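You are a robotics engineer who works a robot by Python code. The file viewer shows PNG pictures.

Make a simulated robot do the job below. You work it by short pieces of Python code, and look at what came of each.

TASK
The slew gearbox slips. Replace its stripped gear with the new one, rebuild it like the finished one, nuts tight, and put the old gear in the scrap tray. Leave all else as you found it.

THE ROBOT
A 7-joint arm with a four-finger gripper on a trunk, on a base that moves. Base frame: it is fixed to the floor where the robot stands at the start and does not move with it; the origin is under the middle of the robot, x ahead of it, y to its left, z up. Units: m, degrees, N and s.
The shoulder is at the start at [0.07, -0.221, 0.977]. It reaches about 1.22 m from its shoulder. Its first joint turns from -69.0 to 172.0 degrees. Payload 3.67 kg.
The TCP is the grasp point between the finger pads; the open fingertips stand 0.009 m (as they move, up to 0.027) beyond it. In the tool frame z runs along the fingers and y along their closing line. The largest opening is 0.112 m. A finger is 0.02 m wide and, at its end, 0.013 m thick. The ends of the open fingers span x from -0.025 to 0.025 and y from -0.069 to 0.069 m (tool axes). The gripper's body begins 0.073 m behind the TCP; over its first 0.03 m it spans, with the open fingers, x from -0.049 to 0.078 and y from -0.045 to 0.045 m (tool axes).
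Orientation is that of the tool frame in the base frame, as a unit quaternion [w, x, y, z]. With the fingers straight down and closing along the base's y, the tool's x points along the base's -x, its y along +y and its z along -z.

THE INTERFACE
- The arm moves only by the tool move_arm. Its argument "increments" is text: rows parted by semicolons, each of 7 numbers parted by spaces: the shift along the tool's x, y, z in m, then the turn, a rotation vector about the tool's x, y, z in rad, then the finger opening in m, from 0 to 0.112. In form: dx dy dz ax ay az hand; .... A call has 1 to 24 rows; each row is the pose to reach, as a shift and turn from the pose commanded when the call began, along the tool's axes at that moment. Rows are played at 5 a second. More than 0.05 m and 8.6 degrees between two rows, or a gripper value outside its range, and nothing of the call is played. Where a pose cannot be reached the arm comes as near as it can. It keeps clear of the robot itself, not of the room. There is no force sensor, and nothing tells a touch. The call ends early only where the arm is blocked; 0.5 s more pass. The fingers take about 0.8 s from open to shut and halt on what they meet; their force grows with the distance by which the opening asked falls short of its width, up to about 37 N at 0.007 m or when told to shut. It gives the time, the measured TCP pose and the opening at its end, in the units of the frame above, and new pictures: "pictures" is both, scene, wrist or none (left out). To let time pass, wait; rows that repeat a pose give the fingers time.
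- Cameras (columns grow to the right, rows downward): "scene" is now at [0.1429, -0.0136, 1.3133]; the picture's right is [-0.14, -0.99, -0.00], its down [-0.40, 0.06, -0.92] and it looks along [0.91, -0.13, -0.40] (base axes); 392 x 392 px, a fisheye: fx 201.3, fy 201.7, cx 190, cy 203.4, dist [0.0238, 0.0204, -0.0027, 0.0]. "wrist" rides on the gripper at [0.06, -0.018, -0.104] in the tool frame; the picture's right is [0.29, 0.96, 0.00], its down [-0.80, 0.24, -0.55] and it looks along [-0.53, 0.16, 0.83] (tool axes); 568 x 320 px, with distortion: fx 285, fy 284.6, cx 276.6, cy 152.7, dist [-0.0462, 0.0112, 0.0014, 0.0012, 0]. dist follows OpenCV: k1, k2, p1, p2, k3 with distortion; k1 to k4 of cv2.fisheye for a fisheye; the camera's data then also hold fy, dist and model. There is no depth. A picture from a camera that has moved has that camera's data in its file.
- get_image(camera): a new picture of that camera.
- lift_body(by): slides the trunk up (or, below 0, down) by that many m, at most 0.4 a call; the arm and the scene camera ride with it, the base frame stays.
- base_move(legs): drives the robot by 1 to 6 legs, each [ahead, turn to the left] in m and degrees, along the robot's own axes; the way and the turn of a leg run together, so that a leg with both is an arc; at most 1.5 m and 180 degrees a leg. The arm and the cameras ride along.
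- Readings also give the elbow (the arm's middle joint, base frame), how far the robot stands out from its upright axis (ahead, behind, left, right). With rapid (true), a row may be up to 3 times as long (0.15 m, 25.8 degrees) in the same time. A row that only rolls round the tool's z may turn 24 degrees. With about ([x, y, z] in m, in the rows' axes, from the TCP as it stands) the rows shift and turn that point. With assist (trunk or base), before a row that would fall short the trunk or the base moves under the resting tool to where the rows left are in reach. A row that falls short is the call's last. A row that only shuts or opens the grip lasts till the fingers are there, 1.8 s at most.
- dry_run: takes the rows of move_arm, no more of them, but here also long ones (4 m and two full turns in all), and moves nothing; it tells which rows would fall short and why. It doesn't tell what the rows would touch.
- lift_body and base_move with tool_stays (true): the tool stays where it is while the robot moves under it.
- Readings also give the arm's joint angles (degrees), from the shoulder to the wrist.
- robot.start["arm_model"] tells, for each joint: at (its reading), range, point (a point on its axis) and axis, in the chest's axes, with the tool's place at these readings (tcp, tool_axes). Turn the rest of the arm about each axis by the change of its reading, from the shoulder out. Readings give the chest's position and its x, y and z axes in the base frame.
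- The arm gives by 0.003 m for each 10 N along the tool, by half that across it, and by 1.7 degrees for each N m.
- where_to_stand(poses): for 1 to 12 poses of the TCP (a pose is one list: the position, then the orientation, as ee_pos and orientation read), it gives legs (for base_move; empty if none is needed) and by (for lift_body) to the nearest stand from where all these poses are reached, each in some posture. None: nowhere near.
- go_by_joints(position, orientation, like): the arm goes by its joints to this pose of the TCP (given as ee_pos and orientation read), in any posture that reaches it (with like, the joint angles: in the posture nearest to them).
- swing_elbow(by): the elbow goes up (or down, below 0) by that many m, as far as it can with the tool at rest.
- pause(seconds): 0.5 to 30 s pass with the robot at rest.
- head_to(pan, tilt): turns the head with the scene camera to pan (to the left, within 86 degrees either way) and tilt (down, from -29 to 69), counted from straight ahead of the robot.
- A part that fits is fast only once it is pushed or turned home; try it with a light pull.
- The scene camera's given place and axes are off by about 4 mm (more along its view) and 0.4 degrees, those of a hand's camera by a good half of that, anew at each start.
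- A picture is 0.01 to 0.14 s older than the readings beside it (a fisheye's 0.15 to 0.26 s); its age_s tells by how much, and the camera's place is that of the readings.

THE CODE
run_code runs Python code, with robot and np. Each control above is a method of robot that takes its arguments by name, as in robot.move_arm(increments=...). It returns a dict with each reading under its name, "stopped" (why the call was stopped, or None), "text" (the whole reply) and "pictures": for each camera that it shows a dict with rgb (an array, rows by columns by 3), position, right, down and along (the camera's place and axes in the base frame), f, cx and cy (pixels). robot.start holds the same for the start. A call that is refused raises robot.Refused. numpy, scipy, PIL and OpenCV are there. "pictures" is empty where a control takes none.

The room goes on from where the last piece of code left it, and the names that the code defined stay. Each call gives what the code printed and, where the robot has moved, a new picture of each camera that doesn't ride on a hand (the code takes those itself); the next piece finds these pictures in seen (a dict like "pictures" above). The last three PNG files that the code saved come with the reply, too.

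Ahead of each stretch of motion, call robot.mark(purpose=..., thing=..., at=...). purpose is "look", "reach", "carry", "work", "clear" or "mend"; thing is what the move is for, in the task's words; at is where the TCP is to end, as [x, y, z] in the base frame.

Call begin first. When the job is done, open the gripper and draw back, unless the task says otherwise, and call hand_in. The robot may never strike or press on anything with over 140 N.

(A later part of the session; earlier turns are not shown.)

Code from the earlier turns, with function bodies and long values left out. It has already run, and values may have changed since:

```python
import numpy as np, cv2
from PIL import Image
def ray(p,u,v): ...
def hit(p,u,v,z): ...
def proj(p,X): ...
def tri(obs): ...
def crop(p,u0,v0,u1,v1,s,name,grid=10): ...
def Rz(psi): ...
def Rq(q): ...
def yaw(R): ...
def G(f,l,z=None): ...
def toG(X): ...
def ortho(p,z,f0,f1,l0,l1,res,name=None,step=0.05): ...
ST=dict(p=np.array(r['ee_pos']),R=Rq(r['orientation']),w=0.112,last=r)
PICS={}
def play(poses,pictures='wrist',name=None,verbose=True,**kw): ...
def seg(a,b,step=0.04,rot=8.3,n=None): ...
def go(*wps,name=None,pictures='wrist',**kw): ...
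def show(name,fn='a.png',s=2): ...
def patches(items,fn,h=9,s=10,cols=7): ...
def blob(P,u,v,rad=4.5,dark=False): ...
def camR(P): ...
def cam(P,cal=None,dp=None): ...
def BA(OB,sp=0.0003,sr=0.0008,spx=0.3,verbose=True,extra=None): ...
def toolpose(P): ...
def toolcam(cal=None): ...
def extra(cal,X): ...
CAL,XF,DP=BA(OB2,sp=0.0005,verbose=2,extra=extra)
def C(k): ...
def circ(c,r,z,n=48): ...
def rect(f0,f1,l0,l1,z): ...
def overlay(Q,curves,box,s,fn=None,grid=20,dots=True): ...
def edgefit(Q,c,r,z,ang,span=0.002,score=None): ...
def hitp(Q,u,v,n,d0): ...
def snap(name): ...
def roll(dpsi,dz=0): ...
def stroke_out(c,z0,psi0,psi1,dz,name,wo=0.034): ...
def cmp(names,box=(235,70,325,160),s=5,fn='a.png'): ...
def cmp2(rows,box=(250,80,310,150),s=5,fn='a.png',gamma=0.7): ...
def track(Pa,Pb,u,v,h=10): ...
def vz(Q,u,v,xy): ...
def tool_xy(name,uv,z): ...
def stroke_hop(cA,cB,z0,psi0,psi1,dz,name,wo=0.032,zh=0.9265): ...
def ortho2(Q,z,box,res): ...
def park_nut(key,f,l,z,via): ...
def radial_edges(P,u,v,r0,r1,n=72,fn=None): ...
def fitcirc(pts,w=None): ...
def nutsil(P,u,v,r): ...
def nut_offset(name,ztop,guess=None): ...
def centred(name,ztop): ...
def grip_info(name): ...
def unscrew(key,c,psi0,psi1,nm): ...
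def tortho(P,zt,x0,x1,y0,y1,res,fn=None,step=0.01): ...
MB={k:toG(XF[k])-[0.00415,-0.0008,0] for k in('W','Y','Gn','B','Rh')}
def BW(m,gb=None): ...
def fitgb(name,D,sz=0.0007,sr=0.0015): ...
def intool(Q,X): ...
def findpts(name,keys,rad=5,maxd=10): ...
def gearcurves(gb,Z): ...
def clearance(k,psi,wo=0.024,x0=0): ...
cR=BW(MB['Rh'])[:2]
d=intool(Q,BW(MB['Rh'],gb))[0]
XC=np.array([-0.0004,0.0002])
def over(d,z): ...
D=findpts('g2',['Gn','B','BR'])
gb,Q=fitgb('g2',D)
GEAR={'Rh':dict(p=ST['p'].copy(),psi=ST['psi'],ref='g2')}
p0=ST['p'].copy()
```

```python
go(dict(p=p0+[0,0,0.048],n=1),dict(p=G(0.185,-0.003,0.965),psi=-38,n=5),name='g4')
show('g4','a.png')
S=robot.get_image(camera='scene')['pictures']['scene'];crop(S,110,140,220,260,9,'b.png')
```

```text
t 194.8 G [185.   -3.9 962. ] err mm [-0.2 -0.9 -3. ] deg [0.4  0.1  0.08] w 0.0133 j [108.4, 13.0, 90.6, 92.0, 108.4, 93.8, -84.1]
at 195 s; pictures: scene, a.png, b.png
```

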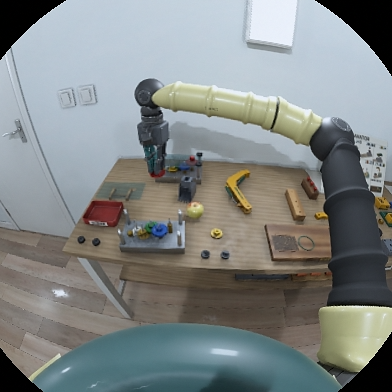

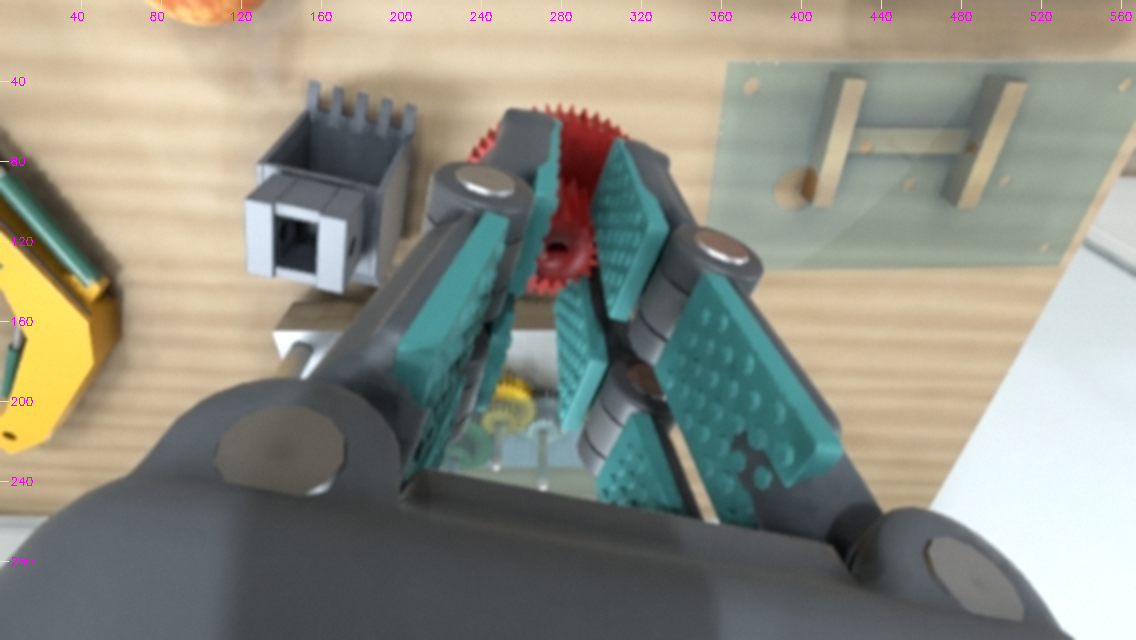

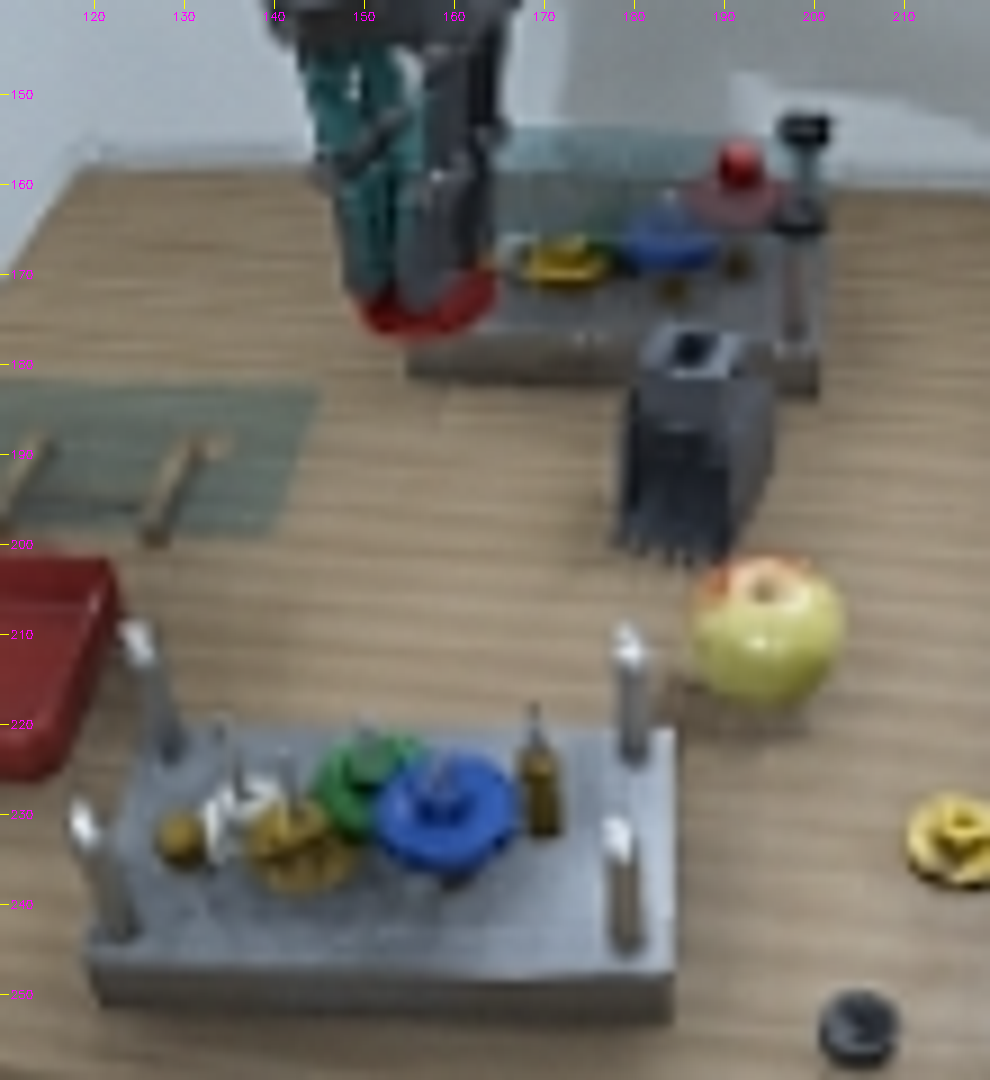

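```python
def park_gear(key,f,l,z,psi,label):
    go(dict(p=G(f,l,z+0.016),psi=psi,step=0.036),dict(p=G(f,l,z),n=2),name='pk'+key)
    GEAR[key]['park']=dict(p=ST['p'].copy(),psi=ST['psi'])
    robot.mark(purpose='clear',thing=label,at=list(G(f,l,z+0.06)))
    go(dict(w=0.030,n=1),dict(p=G(f,l,z+0.022),n=1),dict(p=G(f,l,z+0.06),n=1),name='rel'+key)
park_gear('Rh',0.19,0.0,0.8405,-50,'red gear')
GB=np.array([0.0038,-0.0033,0.3])
cB_=BW(MB['B'])[:2]
robot.mark(purpose='reach',thing='blue gear',at=[*cB_,0.891])
go(dict(p=G(0.16,-0.005,0.94),psi=-65,n=2),dict(p=[*cB_,0.94],psi=-138,w=0.026,n=9),dict(p=[*cB_,0.918],psi=-146,n=2),name='h1')
show('relRh','b.png');show('h1','a.png')
D=findpts('h1',['W','Y','Gn','B','Rh','FL','FR','BL','BR']);patches([(PICS['h1'],k,uv) for k,uv in D.items()],'c.png')
```

```text
t 196.3 G [189.7   0.8 841.2] err mm [-0.1  0.8  0.7] deg [0.05 0.1  0.2 ] w 0.0133 j [102.7, 12.8, 84.4, 95.0, 102.2, 86.3, -70.6]
t 197.6 G [188.8   1.7 898.3] err mm [-0.7  2.  -2.2] deg [ 0.05  0.1  -0.05] w 0.0295 j [105.4, 12.7, 87.3, 93.6, 105.1, 89.8, -71.3]
t 200.7 G [ -9.  -27.8 917.7] err mm [ 0.4  1.1 -0.3] deg [0.19 0.18 0.08] w 0.0266 j [121.7, 18.2, 80.3, 120.1, 117.0, 76.4, 40.2]
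at 201 s; pictures: scene, b.png, a.png, c.png
```

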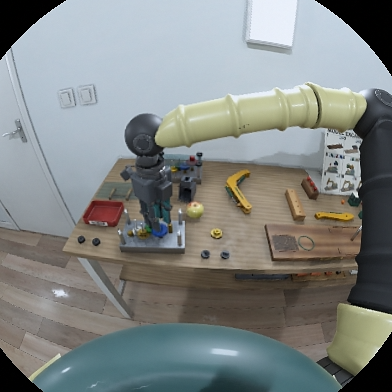

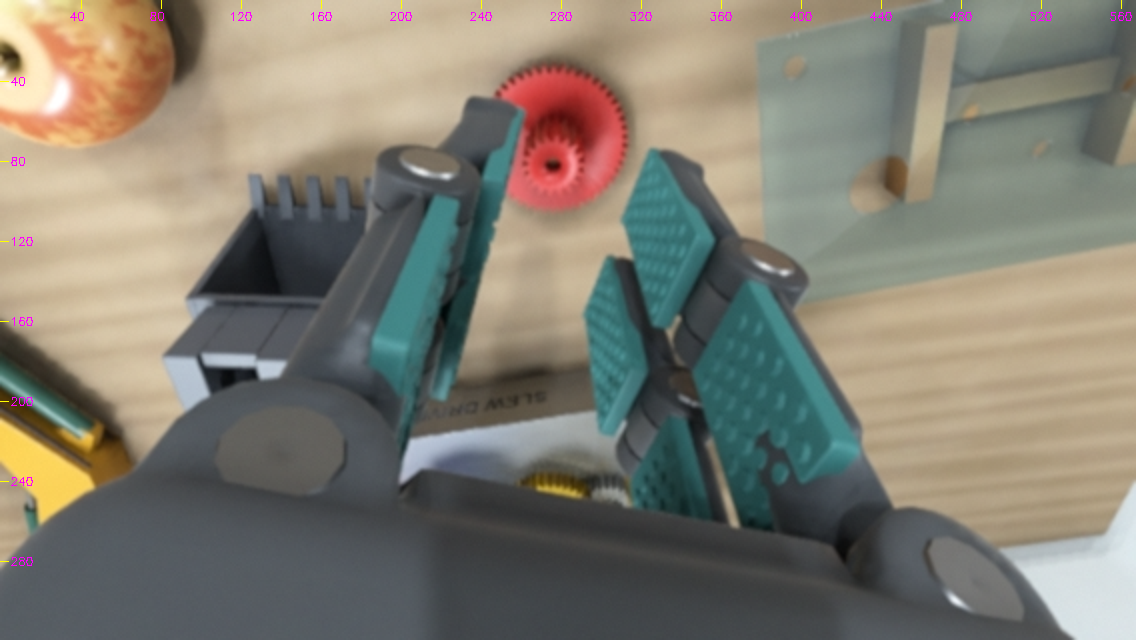

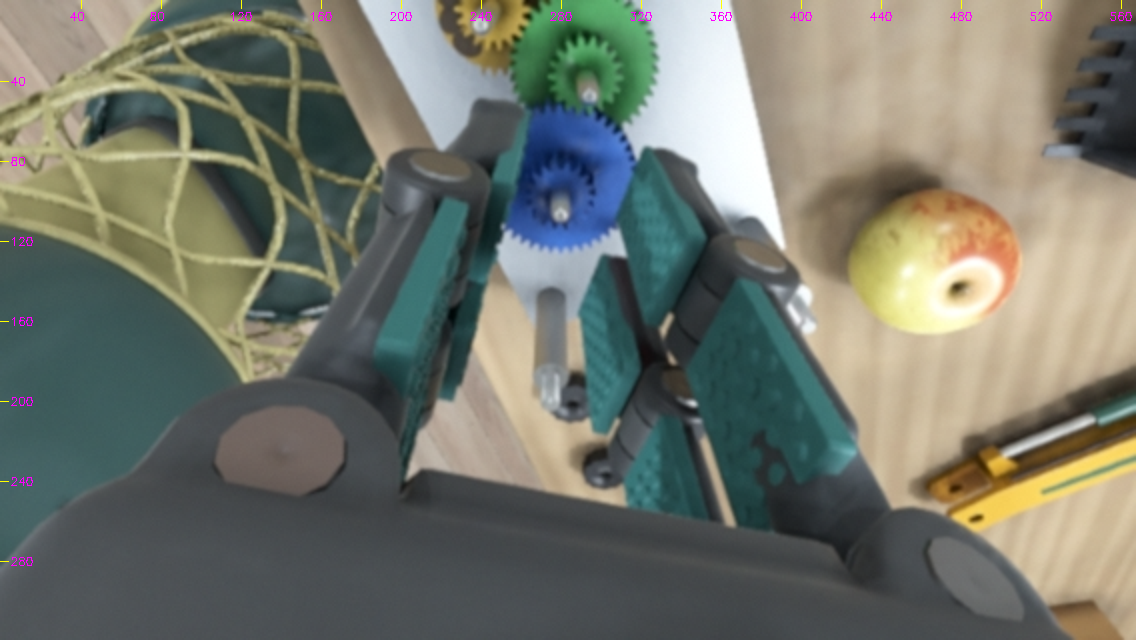

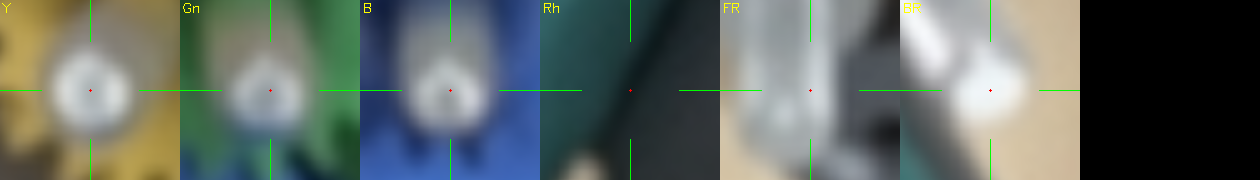

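```python
gb,Q=fitgb('h1',{k:D[k] for k in('Y','Gn','B','BR')})
d=intool(Q,BW(MB['B'],gb))[0];print(d*1000,Q['tp'][2])
go(dict(p=over(d,0.891),n=3),name='h2')
D=findpts('h2',['Y','Gn','B']);gb,Q=fitgb('h2',D,sz=0.001);print(intool(Q,BW(MB['B'],gb))*1000,Q['tp'][2])
go(dict(w=0.006,n=1),name='h3')
show('h3','a.png');cmp(['h2','h3'],box=(230,30,340,160),s=6,fn='b.png')
```

```text
h1 gb [ 4.24 -2.69  0.27] dz -0.16 tilt [0.03 0.02] {'Y': [-0.1, -0.3], 'Gn': [0.2, 0.2], 'B': [0.1, 0.4], 'BR': [-0.2, -0.3]}
[-0.4905  1.2867 33.8853] 0.9175767751861323
t 201.8 G [ -8.1 -28.5 892.7] err mm [0.4 1.2 1.7] deg [0.08 0.14 0.08] w 0.0266 j [120.5, 17.9, 78.5, 121.1, 114.8, 74.5, 41.0]
h2 gb [ 3.78 -1.96  0.23] dz 0.15 tilt [-0. -0.] {'Y': [0.0, -0.2], 'Gn': [-0.2, 0.2], 'B': [0.2, -0.0]}
[[ 0.0544 -0.502   8.5367]] 0.8922246339040544
t 202.5 G [ -8.3 -28.3 892.4] err mm [0.3 1.4 1.4] deg [0.08 0.14 0.08] w 0.0135 j [120.5, 17.9, 78.5, 121.1, 114.8, 74.5, 41.0]
at 203 s; pictures: scene, a.png, b.png
```

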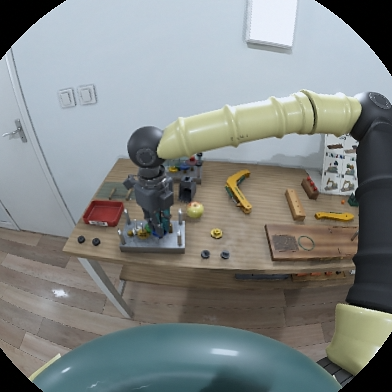

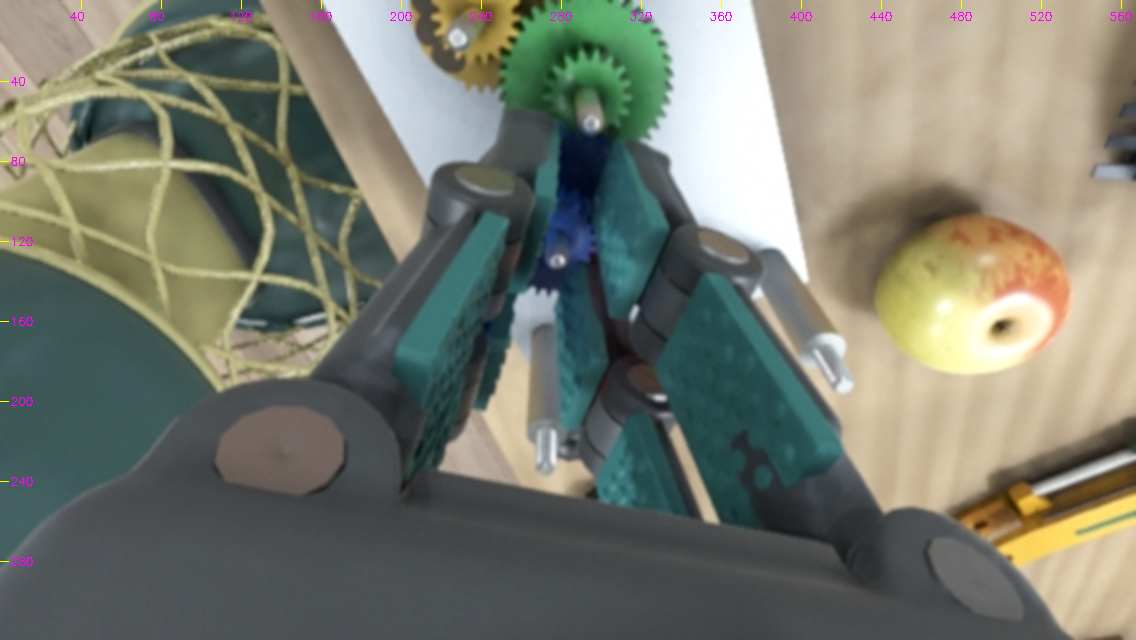

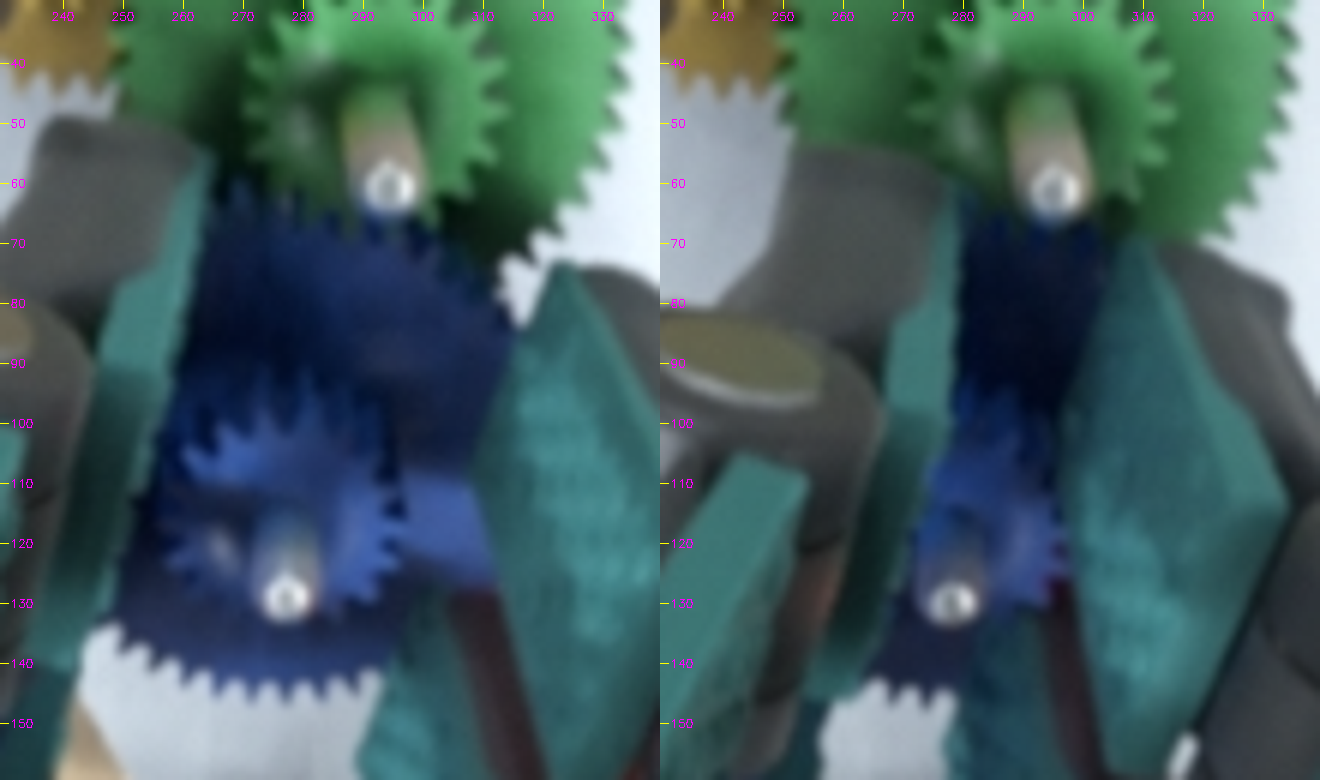

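```python
GEAR['B']=dict(p=ST['p'].copy(),psi=ST['psi'],ref='h3')
robot.mark(purpose='carry',thing='blue gear',at=list(G(0.122,-0.035,0.835)))
p0=ST['p'].copy()
go(dict(p=p0+[0,0,0.010],n=2),dict(p=p0+[0,0,0.036],n=3),name='h4')
show('h4','a.png');cmp(['h3','h4'],box=(230,30,340,160),s=6,fn='b.png')
```

```text
t 204.1 G [ -8.  -29.7 928.5] err mm [ 0.2 -0.   1.5] deg [0.08 0.14 0.08] w 0.0135 j [122.5, 18.5, 80.5, 119.6, 118.0, 76.8, 39.4]
at 204 s; pictures: scene, a.png, b.png
```

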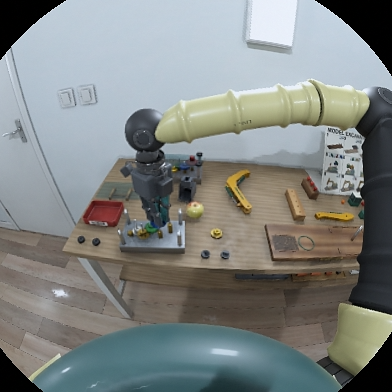

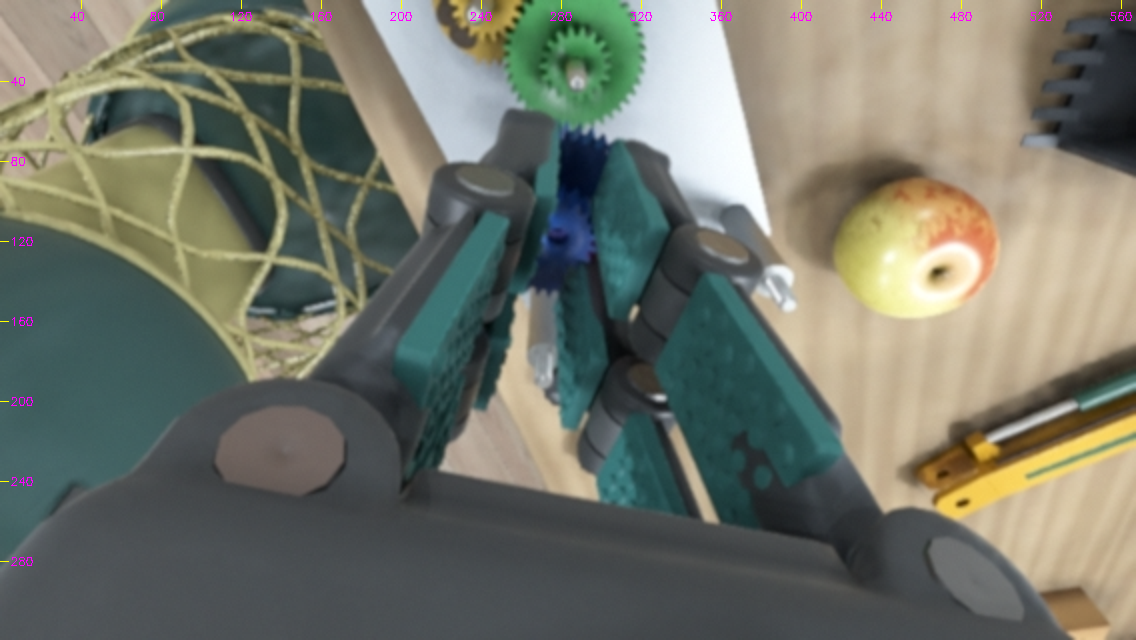

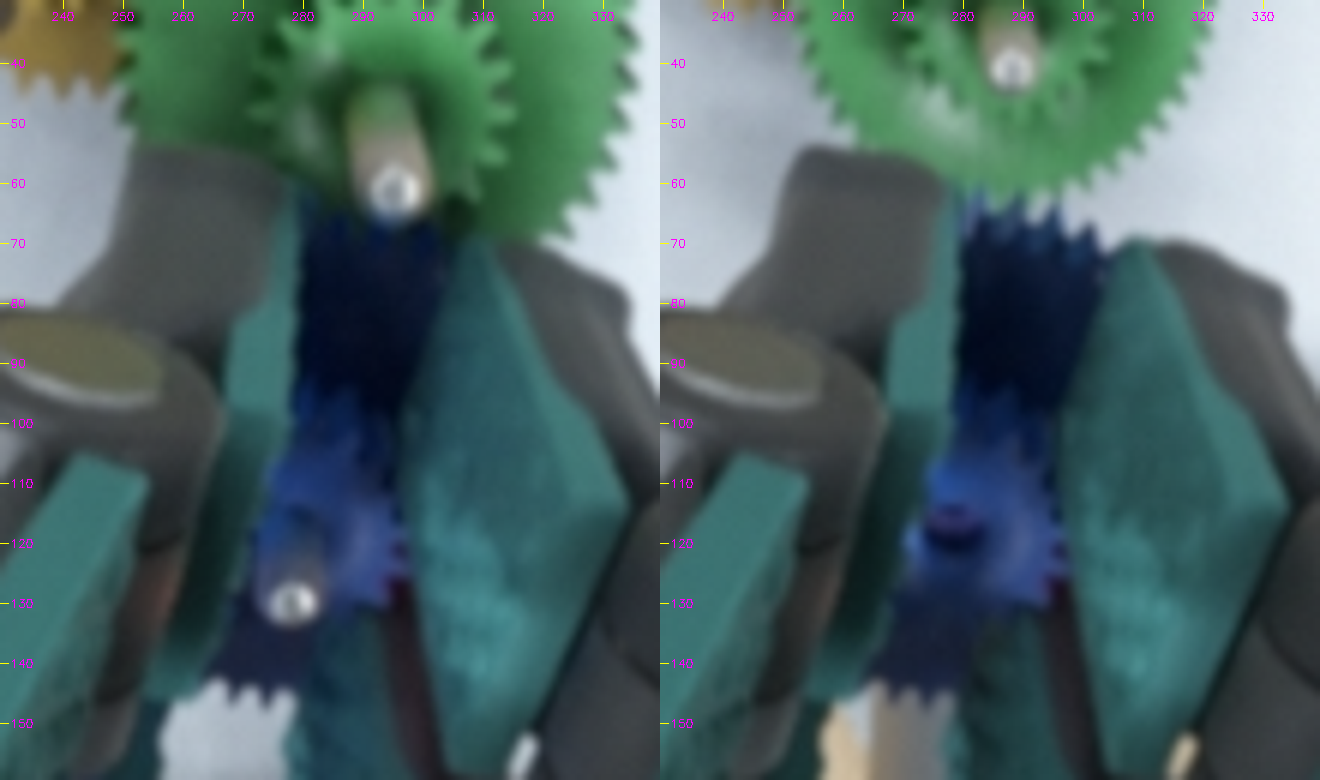

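```python
go(dict(p=p0+[0,0,0.055],n=1),dict(p=G(0.105,-0.035,0.94),psi=-122,n=3),dict(p=G(0.122,-0.035,0.905),psi=-114,n=1),pictures=None)
park_gear('B',0.122,-0.035,0.8343,-105,'blue gear')
cG=BW(MB['Gn'])[:2]
robot.mark(purpose='reach',thing='green gear',at=[*cG,0.882])
go(dict(p=G(0.105,-0.03,0.935),psi=-97,n=1),dict(p=[*cG,0.938],psi=-68,w=0.024,n=4),dict(p=[*cG,0.917],psi=-64,n=2),name='i1')
show('relB','b.png');show('i1','a.png')
D=findpts('i1',['W','Y','Gn','B','Rh','FL','FR','BL','BR']);patches([(PICS['i1'],k,uv) for k,uv in D.items()],'c.png')
```

```text
t 205.7 G [124.  -31.7 905.4] err mm [2.8 2.6 0.4] deg [0.07 0.32 0.08] w 0.0135 j [112.9, 17.6, 81.4, 104.8, 111.1, 83.4, -3.6]
t 206.8 G [123.6 -33.  834.5] err mm [2.1 1.5 0.2] deg [-0.05  0.25 -0.11] w 0.0135 j [108.8, 17.4, 78.4, 106.9, 105.8, 79.7, -10.5]
t 208.1 G [121.6 -31.7 894. ] err mm [ 0.5  3.3 -0.3] deg [ 0.09  0.07 -0.11] w 0.0298 j [111.9, 17.7, 81.7, 105.4, 109.9, 83.5, -11.7]
t 210.1 G [  9.1  -1.  917. ] err mm [1.1 2.1 0. ] deg [ 0.    0.   -0.11] w 0.0245 j [111.3, 16.1, 89.4, 116.3, 110.8, 85.7, -38.4]
at 210 s; pictures: scene, b.png, a.png, c.png
```

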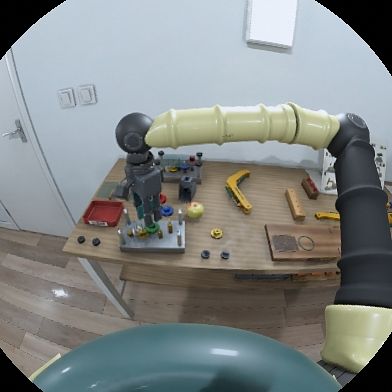

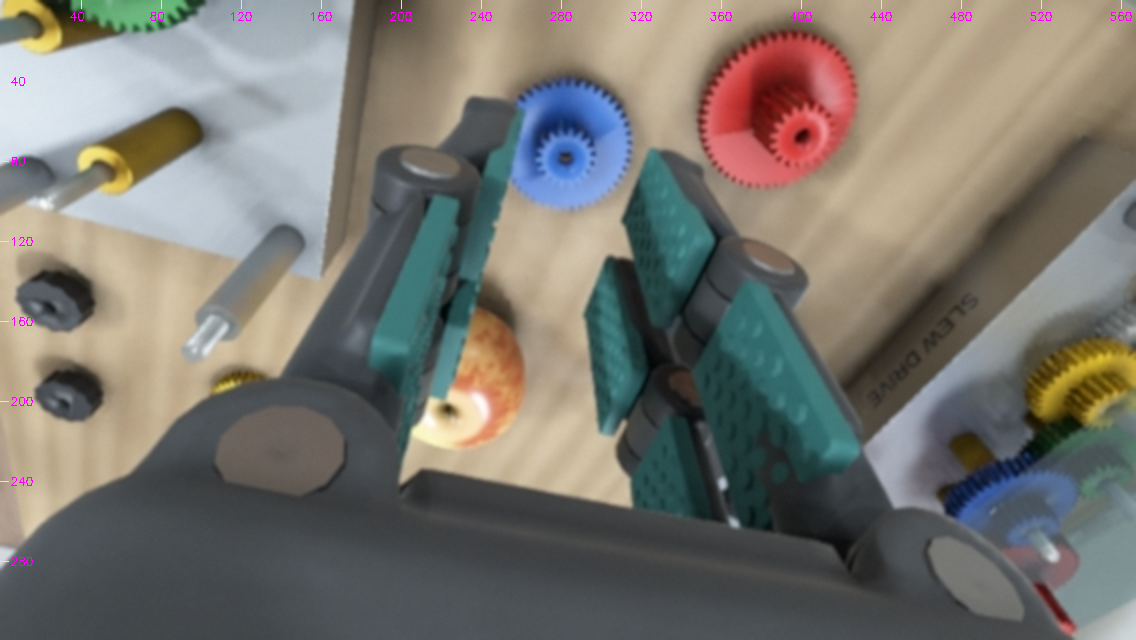

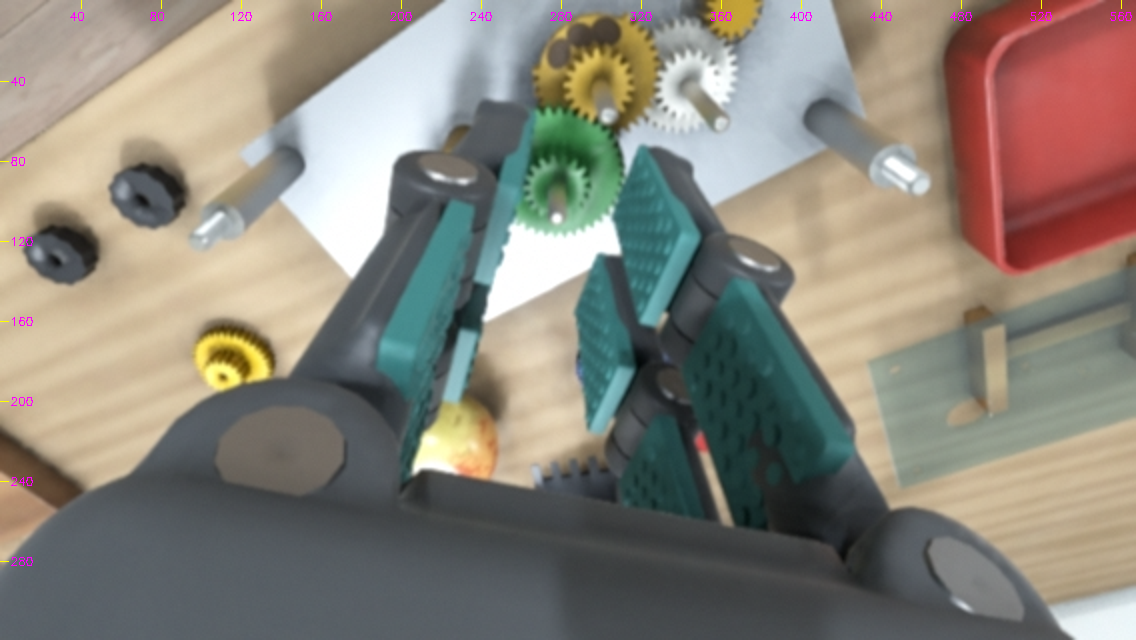

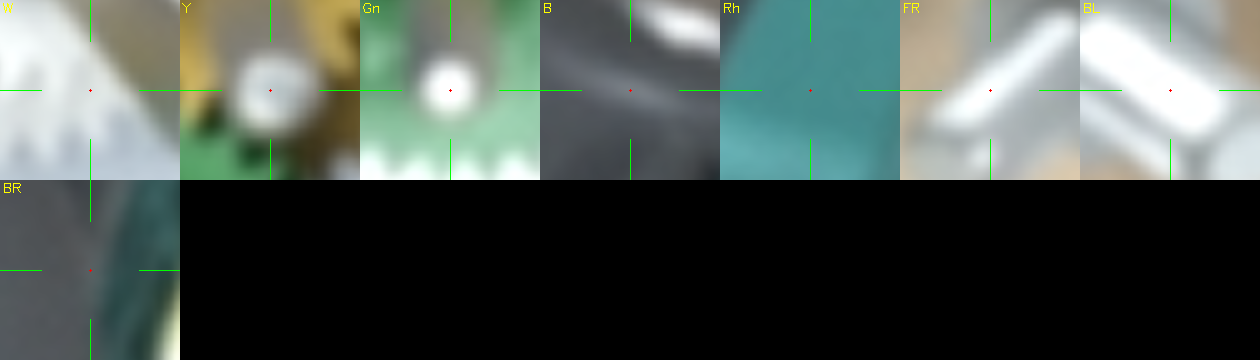

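```python
def showfit(name,gb,keys,fn='c.png',h=10,s=9,D=None,cols=7):
    Q=cam(PICS[name],dp=DP.get(name));T=[]
    for k in keys:
        m=MB[k].copy()
        if k=='Rs': pass
        X=BW(m,gb);u,v=proj(Q,X)[0]
        M=np.array([[1/s,0,u-h+0.5/s],[0,1/s,v-h+0.5/s]])
        a=cv2.warpAffine(Q['rgb'],M,(2*h*s,2*h*s),flags=cv2.INTER_CUBIC|cv2.WARP_INVERSE_MAP).copy()
        r_=0.0022 if k in('FL','FR','BL','BR') else 0.0016
        for x,y in (proj(Q,circ(X,r_,X[2],12))-[u,v]+h)*s-0.5: cv2.circle(a,(int(x*16),int(y*16)),16,(255,0,0),-1,cv2.LINE_AA,4)
        cv2.putText(a,'%s %.1f %.1f'%(k,u,v),(2,12),0,.45,(255,0,255),1);T.append(a)
    while len(T)%cols:T.append(np.zeros_like(T[0]))
    im=np.vstack([np.hstack(T[i:i+cols]) for i in range(0,len(T),cols)]);Image.fromarray(im).save(fn);return im
D=dict(W=(359.7,61),Y=D['Y'],Gn=D['Gn'],BL=(460.2,92.3),FR=(99,121.3))
gb,Q=fitgb('i1',D);showfit('i1',gb,list(D))
d=intool(Q,BW(MB['Gn'],gb))[0];print(d*1000,Q['tp'][2])
```

```text
i1 gb [ 5.7  -1.94  0.27] dz -0.22 tilt [-0.07  0.07] {'W': [0.1, 0.2], 'Y': [0.1, -0.2], 'Gn': [0.4, -0.1], 'BL': [-0.4, -0.1], 'FR': [-0.2, 0.2]}
[-1.4313  0.5618 32.8318] 0.916765554317146
at 210 s; pictures: c.png
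```

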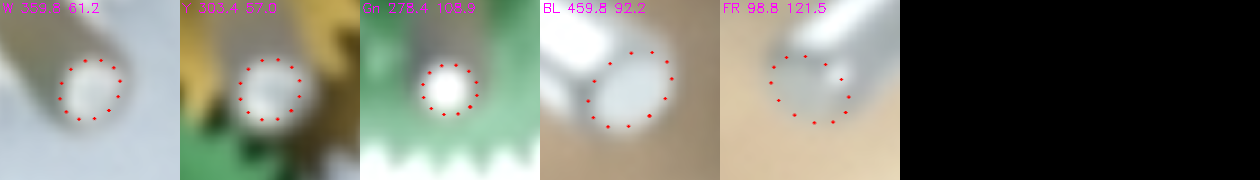

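```python
pt=over(d,0.882)
go(dict(p=[*pt[:2],0.912],w=0.0235,n=1),dict(p=pt,n=3),name='i2')
uv=blob(PICS['i2'],278,141,7);print(uv)
crop(PICS['i2'],200,0,400,190,5,'b.png')
```

```text
t 211.3 G [  9.1  -4.2 883.8] err mm [-0.6 -0.2  1.8] deg [ 0.19 -0.12 -0.17] w 0.0245 j [109.6, 16.1, 87.1, 117.5, 108.0, 83.7, -37.7]
(np.float64(276.11862584468037), np.float64(132.67825834430263))
at 211 s; pictures: scene, b.png
```

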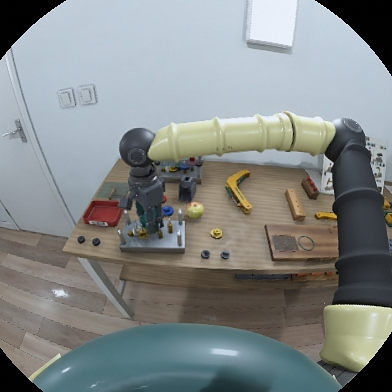

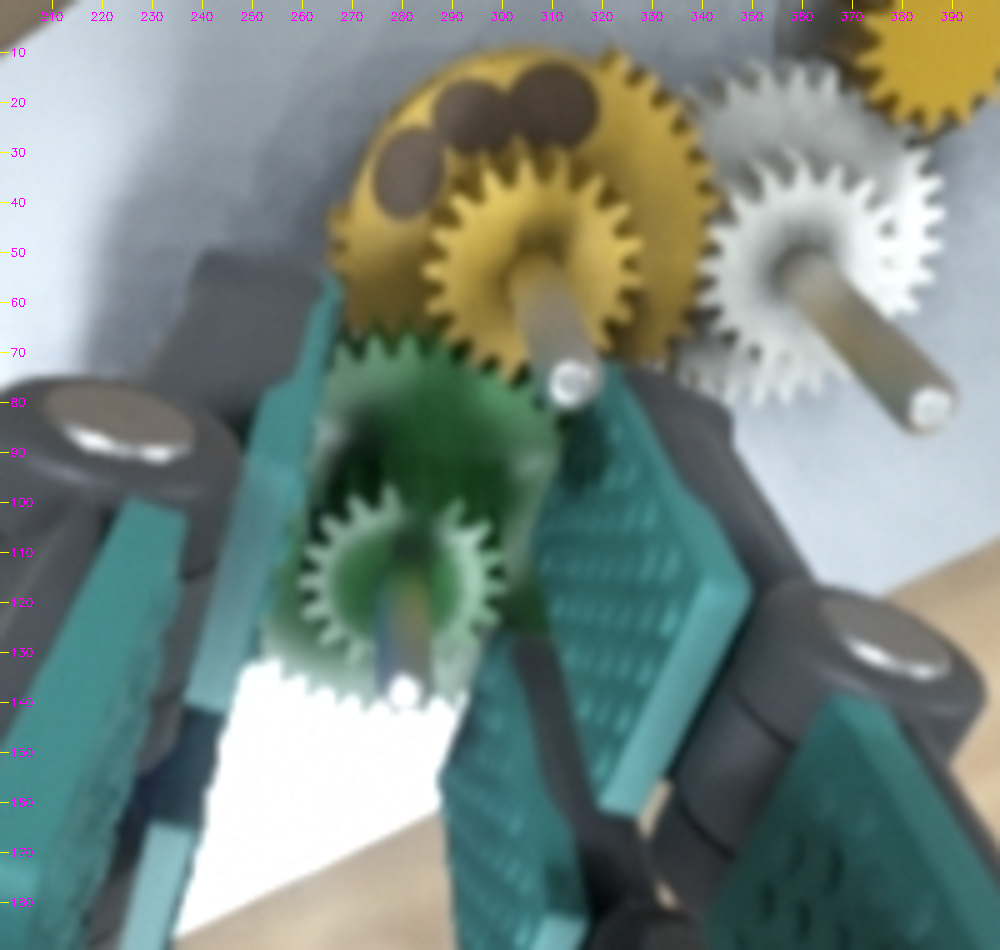

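```python
D=dict(W=blob(PICS['i2'],385.7,81,6),Y=blob(PICS['i2'],313.8,76,6),Gn=(280.4,138.0))
gb,Q=fitgb('i2',D,sz=0.0012);d=intool(Q,BW(MB['Gn'],gb))[0];print(d*1000,Q['tp'][2])
pt=over(d,ST['p'][2]-(Q['tp'][2]-0.8822))
go(dict(p=pt,n=1),dict(w=0.006,n=1),name='i3')
GEAR['Gn']=dict(p=ST['p'].copy(),psi=ST['psi'],ref='i3')
robot.mark(purpose='carry',thing='green gear',at=list(G(0.122,0.037,0.834)))
p0=ST['p'].copy()
go(dict(p=p0+[0,0,0.010],n=2),dict(p=p0+[0,0,0.044],n=4),name='i4')
show('i4','a.png');cmp(['i3','i4'],box=(230,30,340,160),s=6,fn='b.png')
```

```text
i2 gb [ 3.77 -2.86 -0.34] dz -1.22 tilt [-0.02  0.  ] {'W': [-0.4, -0.0], 'Y': [0.4, -0.2], 'Gn': [-0.0, 0.3]}
[ 1.3201  0.2913 -1.5973] 0.8823342599701143
t 212.2 G [  8.8  -3.2 883.2] err mm [ 0.1 -0.7  1.3] deg [ 0.19 -0.12  0.15] w 0.0135 j [109.6, 15.9, 87.1, 117.5, 107.9, 83.6, -37.8]
t 213.9 G [  8.3  -2.  927. ] err mm [-0.   0.6  1.1] deg [ 0.26 -0.02  0.15] w 0.0134 j [111.6, 16.1, 90.0, 116.1, 111.2, 86.2, -38.7]
at 214 s; pictures: scene, a.png, b.png
```

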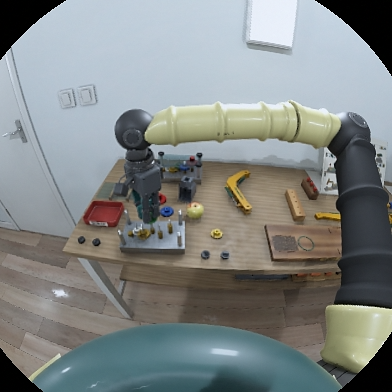

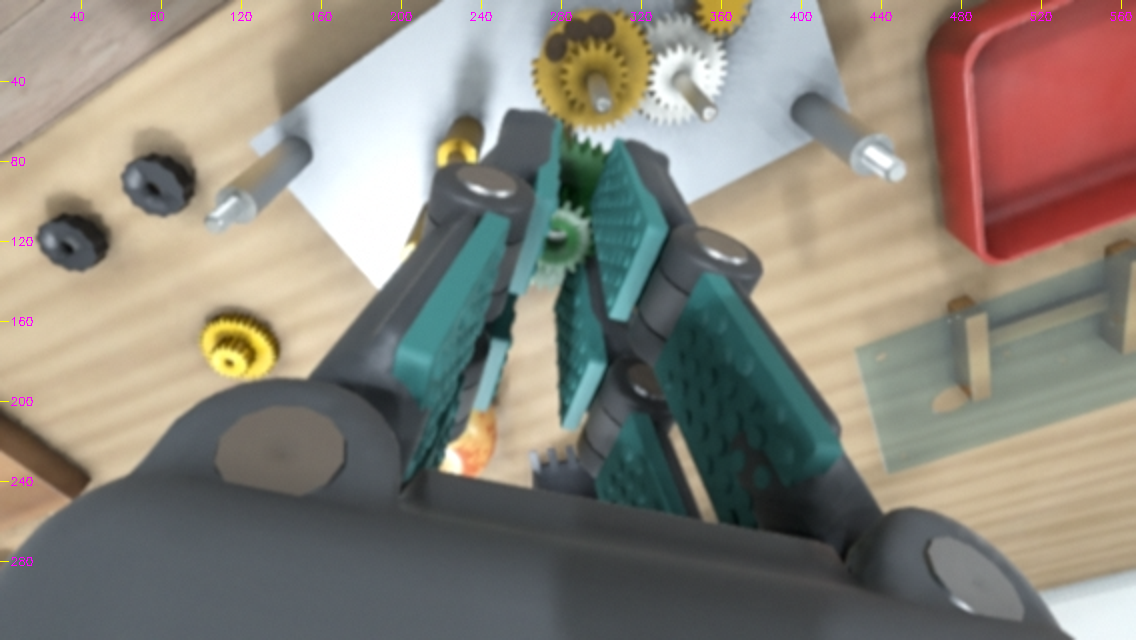

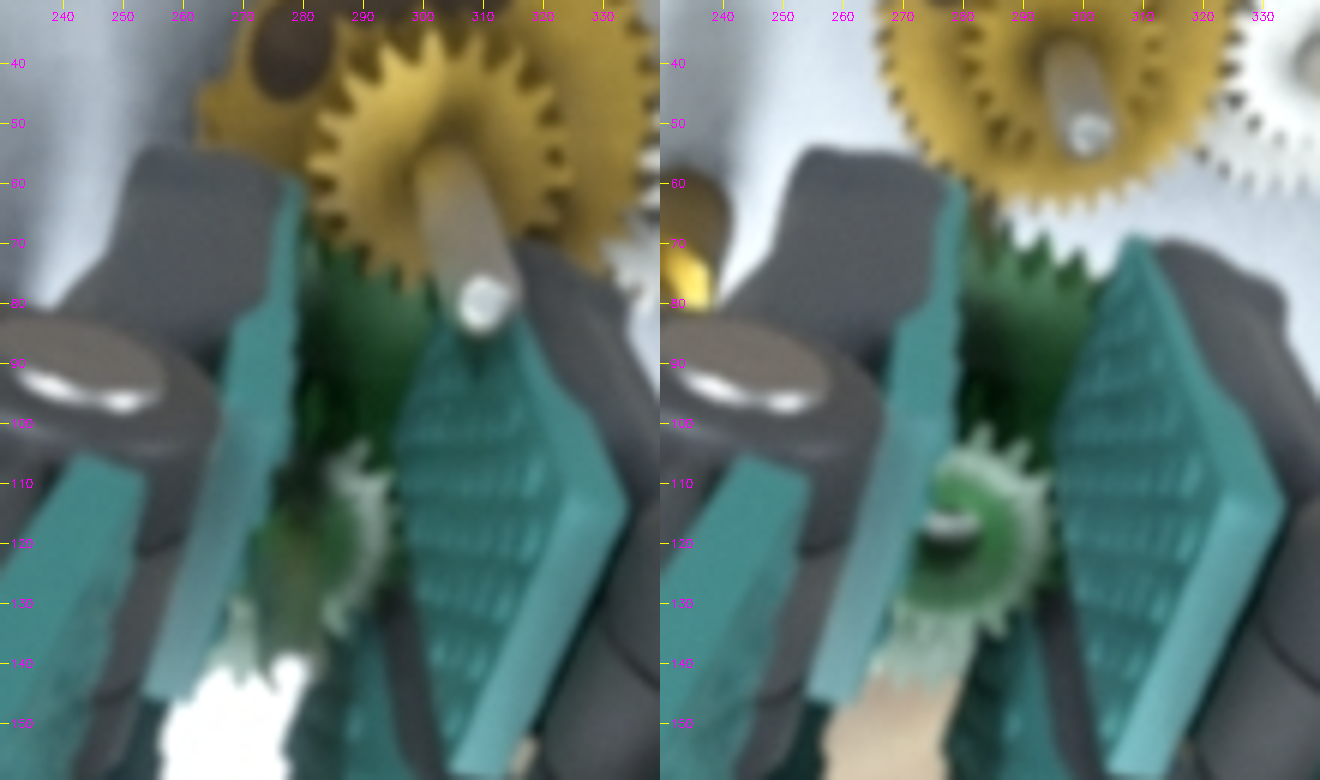

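```python
go(dict(p=p0+[0,0,0.064],n=1),dict(p=G(0.105,0.033,0.94),psi=-88,n=3),dict(p=G(0.122,0.037,0.905),psi=-96,n=1),pictures=None)
park_gear('Gn',0.122,0.037,0.8332,-105,'green gear')
GB=np.array([0.0042,-0.0028,0.27])
cY=BW(MB['Y'])[:2]
robot.mark(purpose='reach',thing='stripped gear',at=[*cY,0.873])
go(dict(p=G(0.105,0.035,0.935),psi=-113,n=1),dict(p=[*cY,0.938],psi=-145,w=0.0205,n=4),dict(p=[*cY,0.917],psi=-150,n=2),name='j1')
show('relGn','b.png');show('j1','a.png')
im=showfit('j1',GB,['W','Y','Gn','B','Rh','FL','FR','BR'],cols=4,h=14,s=8)
```

```text
t 215.3 G [124.3  38.9 903.9] err mm [ 2.7  1.1 -1.1] deg [-0.07  0.25 -0.  ] w 0.0134 j [111.5, 9.9, 83.3, 99.2, 110.7, 84.2, -18.8]
t 216.4 G [121.3  38.6 835.8] err mm [-0.2  1.7  2.6] deg [-0.07  0.09  0.3 ] w 0.0134 j [108.9, 9.5, 78.8, 101.4, 107.1, 79.0, -8.7]
t 217.9 G [124.4  38.6 893.9] err mm [2.7 0.8 0.7] deg [ 0.02  0.16 -0.11] w 0.0302 j [111.8, 10.0, 82.1, 99.8, 110.6, 82.8, -9.8]
t 219.7 G [ -9.6  20.6 916.9] err mm [-1.6  0.2 -0.1] deg [0.19 0.17 0.02] w 0.02 j [122.3, 12.5, 79.9, 116.3, 118.1, 74.7, 45.3]
at 220 s; pictures: scene, b.png, a.png, c.png
```

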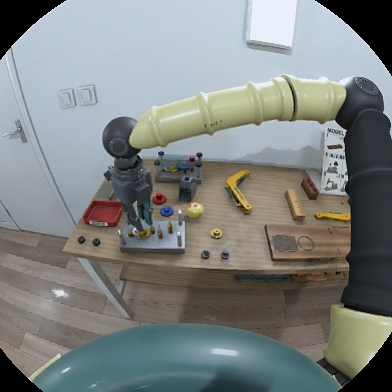

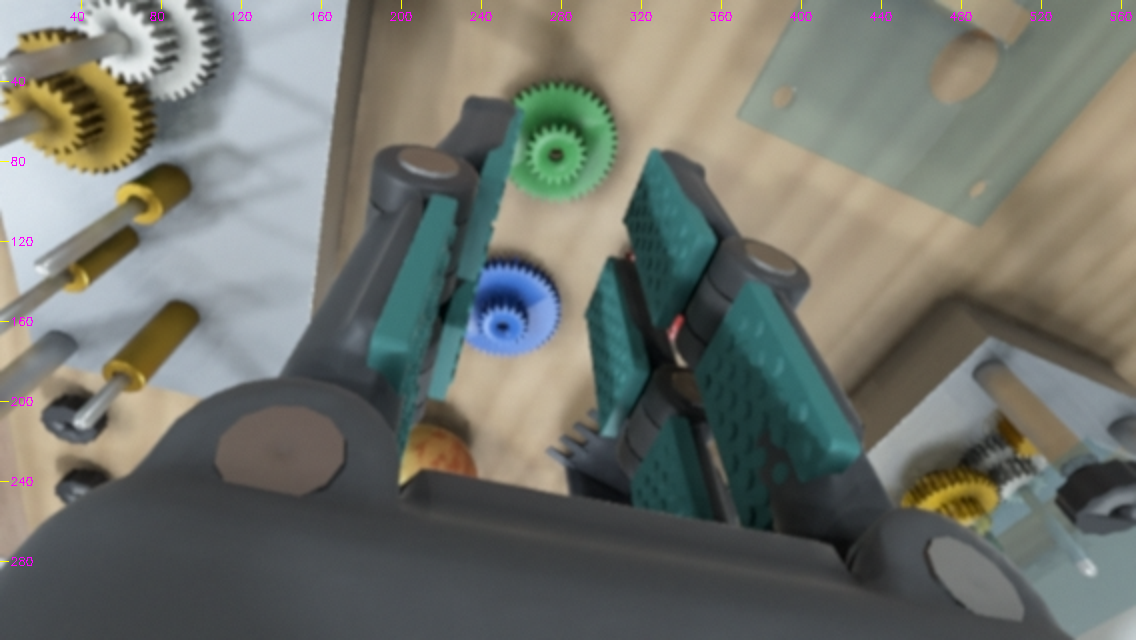

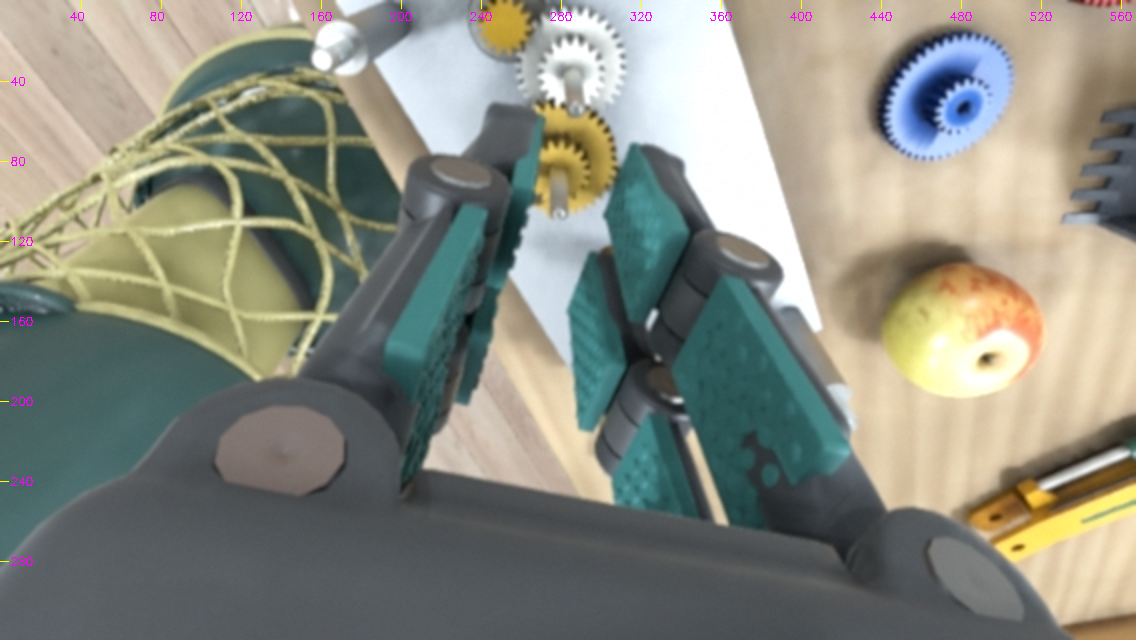

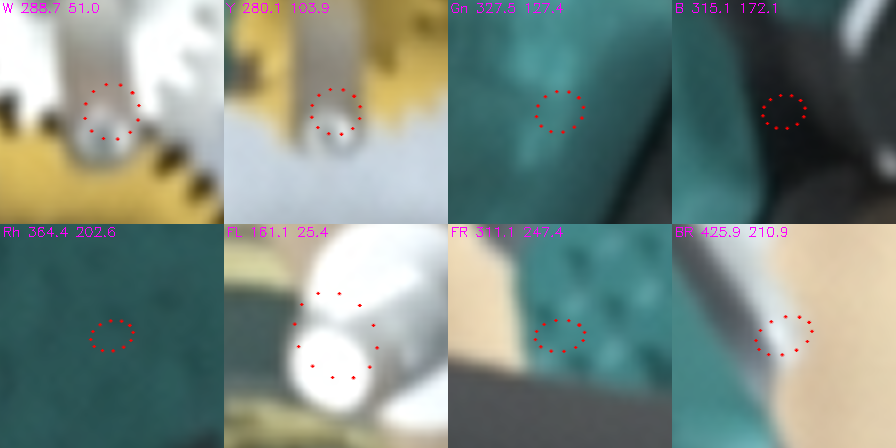

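```python
D=dict(W=(287.6,53.9),Y=(279.5,106.4),FL=(160.4,29.0))
gb,Q=fitgb('j1',D);d=intool(Q,BW(MB['Y'],gb))[0];print(d*1000,Q['tp'][2])
pt=over(d,0.873)
go(dict(p=[*pt[:2],0.912],psi=-146,n=1),dict(p=[*pt[:2],0.890],n=2),name='j2')
show('j2','a.png');im=showfit('j2',gb,['W','Y','FL','BR'],cols=4,h=14,s=10)
```

```text
j1 gb [ 3.38 -3.72  0.45] dz -0.32 tilt [0. 0.] {'W': [0.1, -0.0], 'Y': [-0.2, -0.0], 'FL': [0.0, 0.1]}
[ 0.1479  0.5867 32.6344] 0.9163329375436858
t 220.6 G [ -7.1  20.7 890.1] err mm [ 0.1 -0.3  0.1] deg [ 0.3   0.21 -0.03] w 0.02 j [120.5, 12.1, 78.7, 117.0, 115.7, 73.4, 42.4]
at 221 s; pictures: scene, a.png, c.png
```

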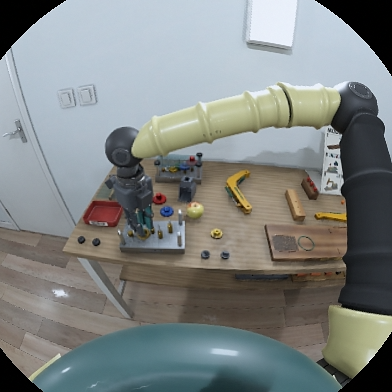

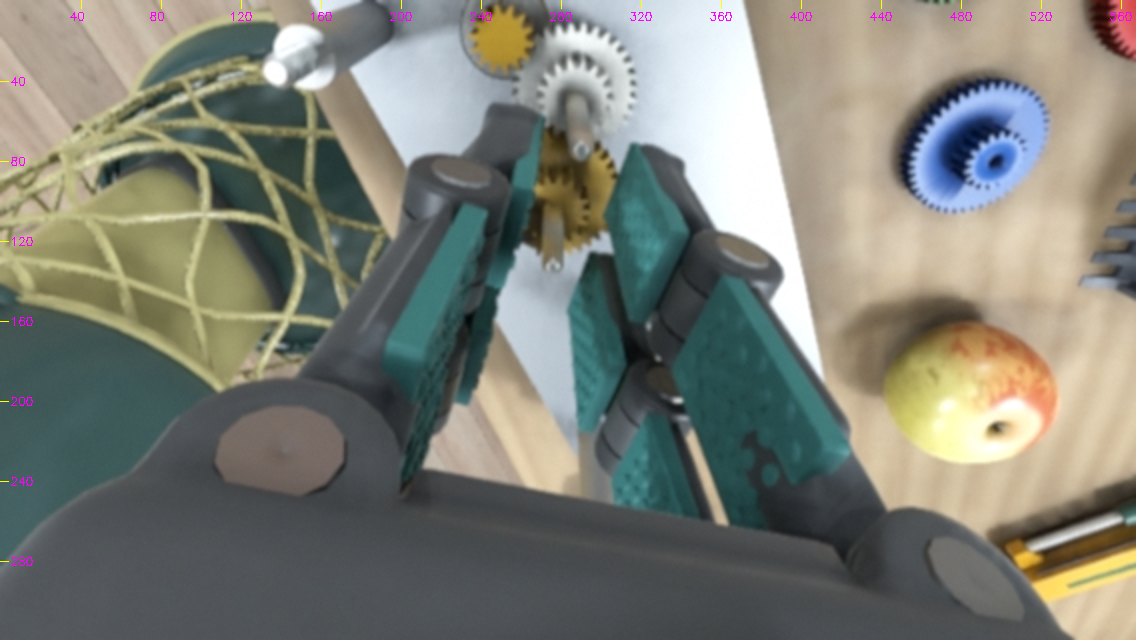

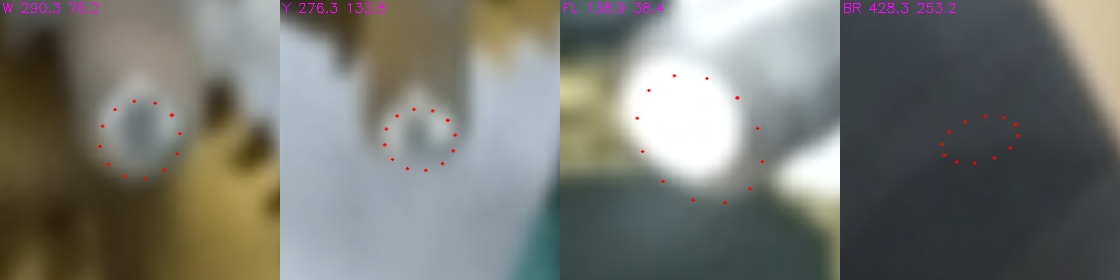

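```python
D=dict(W=(290.2,75.1),Y=(276.4,132.9),FL=(137.0,34.5))
gb,Q=fitgb('j2',D,sz=0.001);d=intool(Q,BW(MB['Y'],gb))[0];print(d*1000,Q['tp'][2])
pt=over(d,ST['p'][2]-(Q['tp'][2]-0.8732))
go(dict(p=pt,n=2),dict(w=0.006,n=1),name='j3')
GEAR['Y']=dict(p=ST['p'].copy(),psi=ST['psi'],ref='j3')
robot.mark(purpose='carry',thing='stripped gear',at=list(G(0.103,0.19,0.838)))
p0=ST['p'].copy()
if 0.011<ST['last']['width']<0.017:
    go(dict(p=p0+[0,0,0.010],n=2),dict(p=p0+[0,0,0.053],n=5),name='j4')
    show('j4','a.png');cmp(['j3','j4'],box=(230,30,340,170),s=6,fn='b.png')
show('j3','c.png')
```

```text
j2 gb [ 3.36 -2.81 -0.07] dz -1.10 tilt [-0.    0.01] {'W': [0.3, -0.3], 'Y': [-0.6, 0.1], 'FL': [0.1, 0.2]}
[-1.3334 -0.9001  6.6278] 0.8903141218899919
t 221.9 G [ -8.4  20.2 874.1] err mm [ 0.1 -0.8  1.2] deg [ 0.3   0.21 -0.03] w 0.0136 j [119.8, 11.7, 77.6, 117.7, 114.3, 72.1, 43.3]
t 223.8 G [ -9.4  21.5 925.8] err mm [-0.5  0.7 -0.1] deg [ 0.3   0.21 -0.03] w 0.0136 j [122.1, 12.7, 81.1, 115.9, 118.5, 75.9, 41.4]
at 224 s; pictures: scene, a.png, b.png, c.png
```

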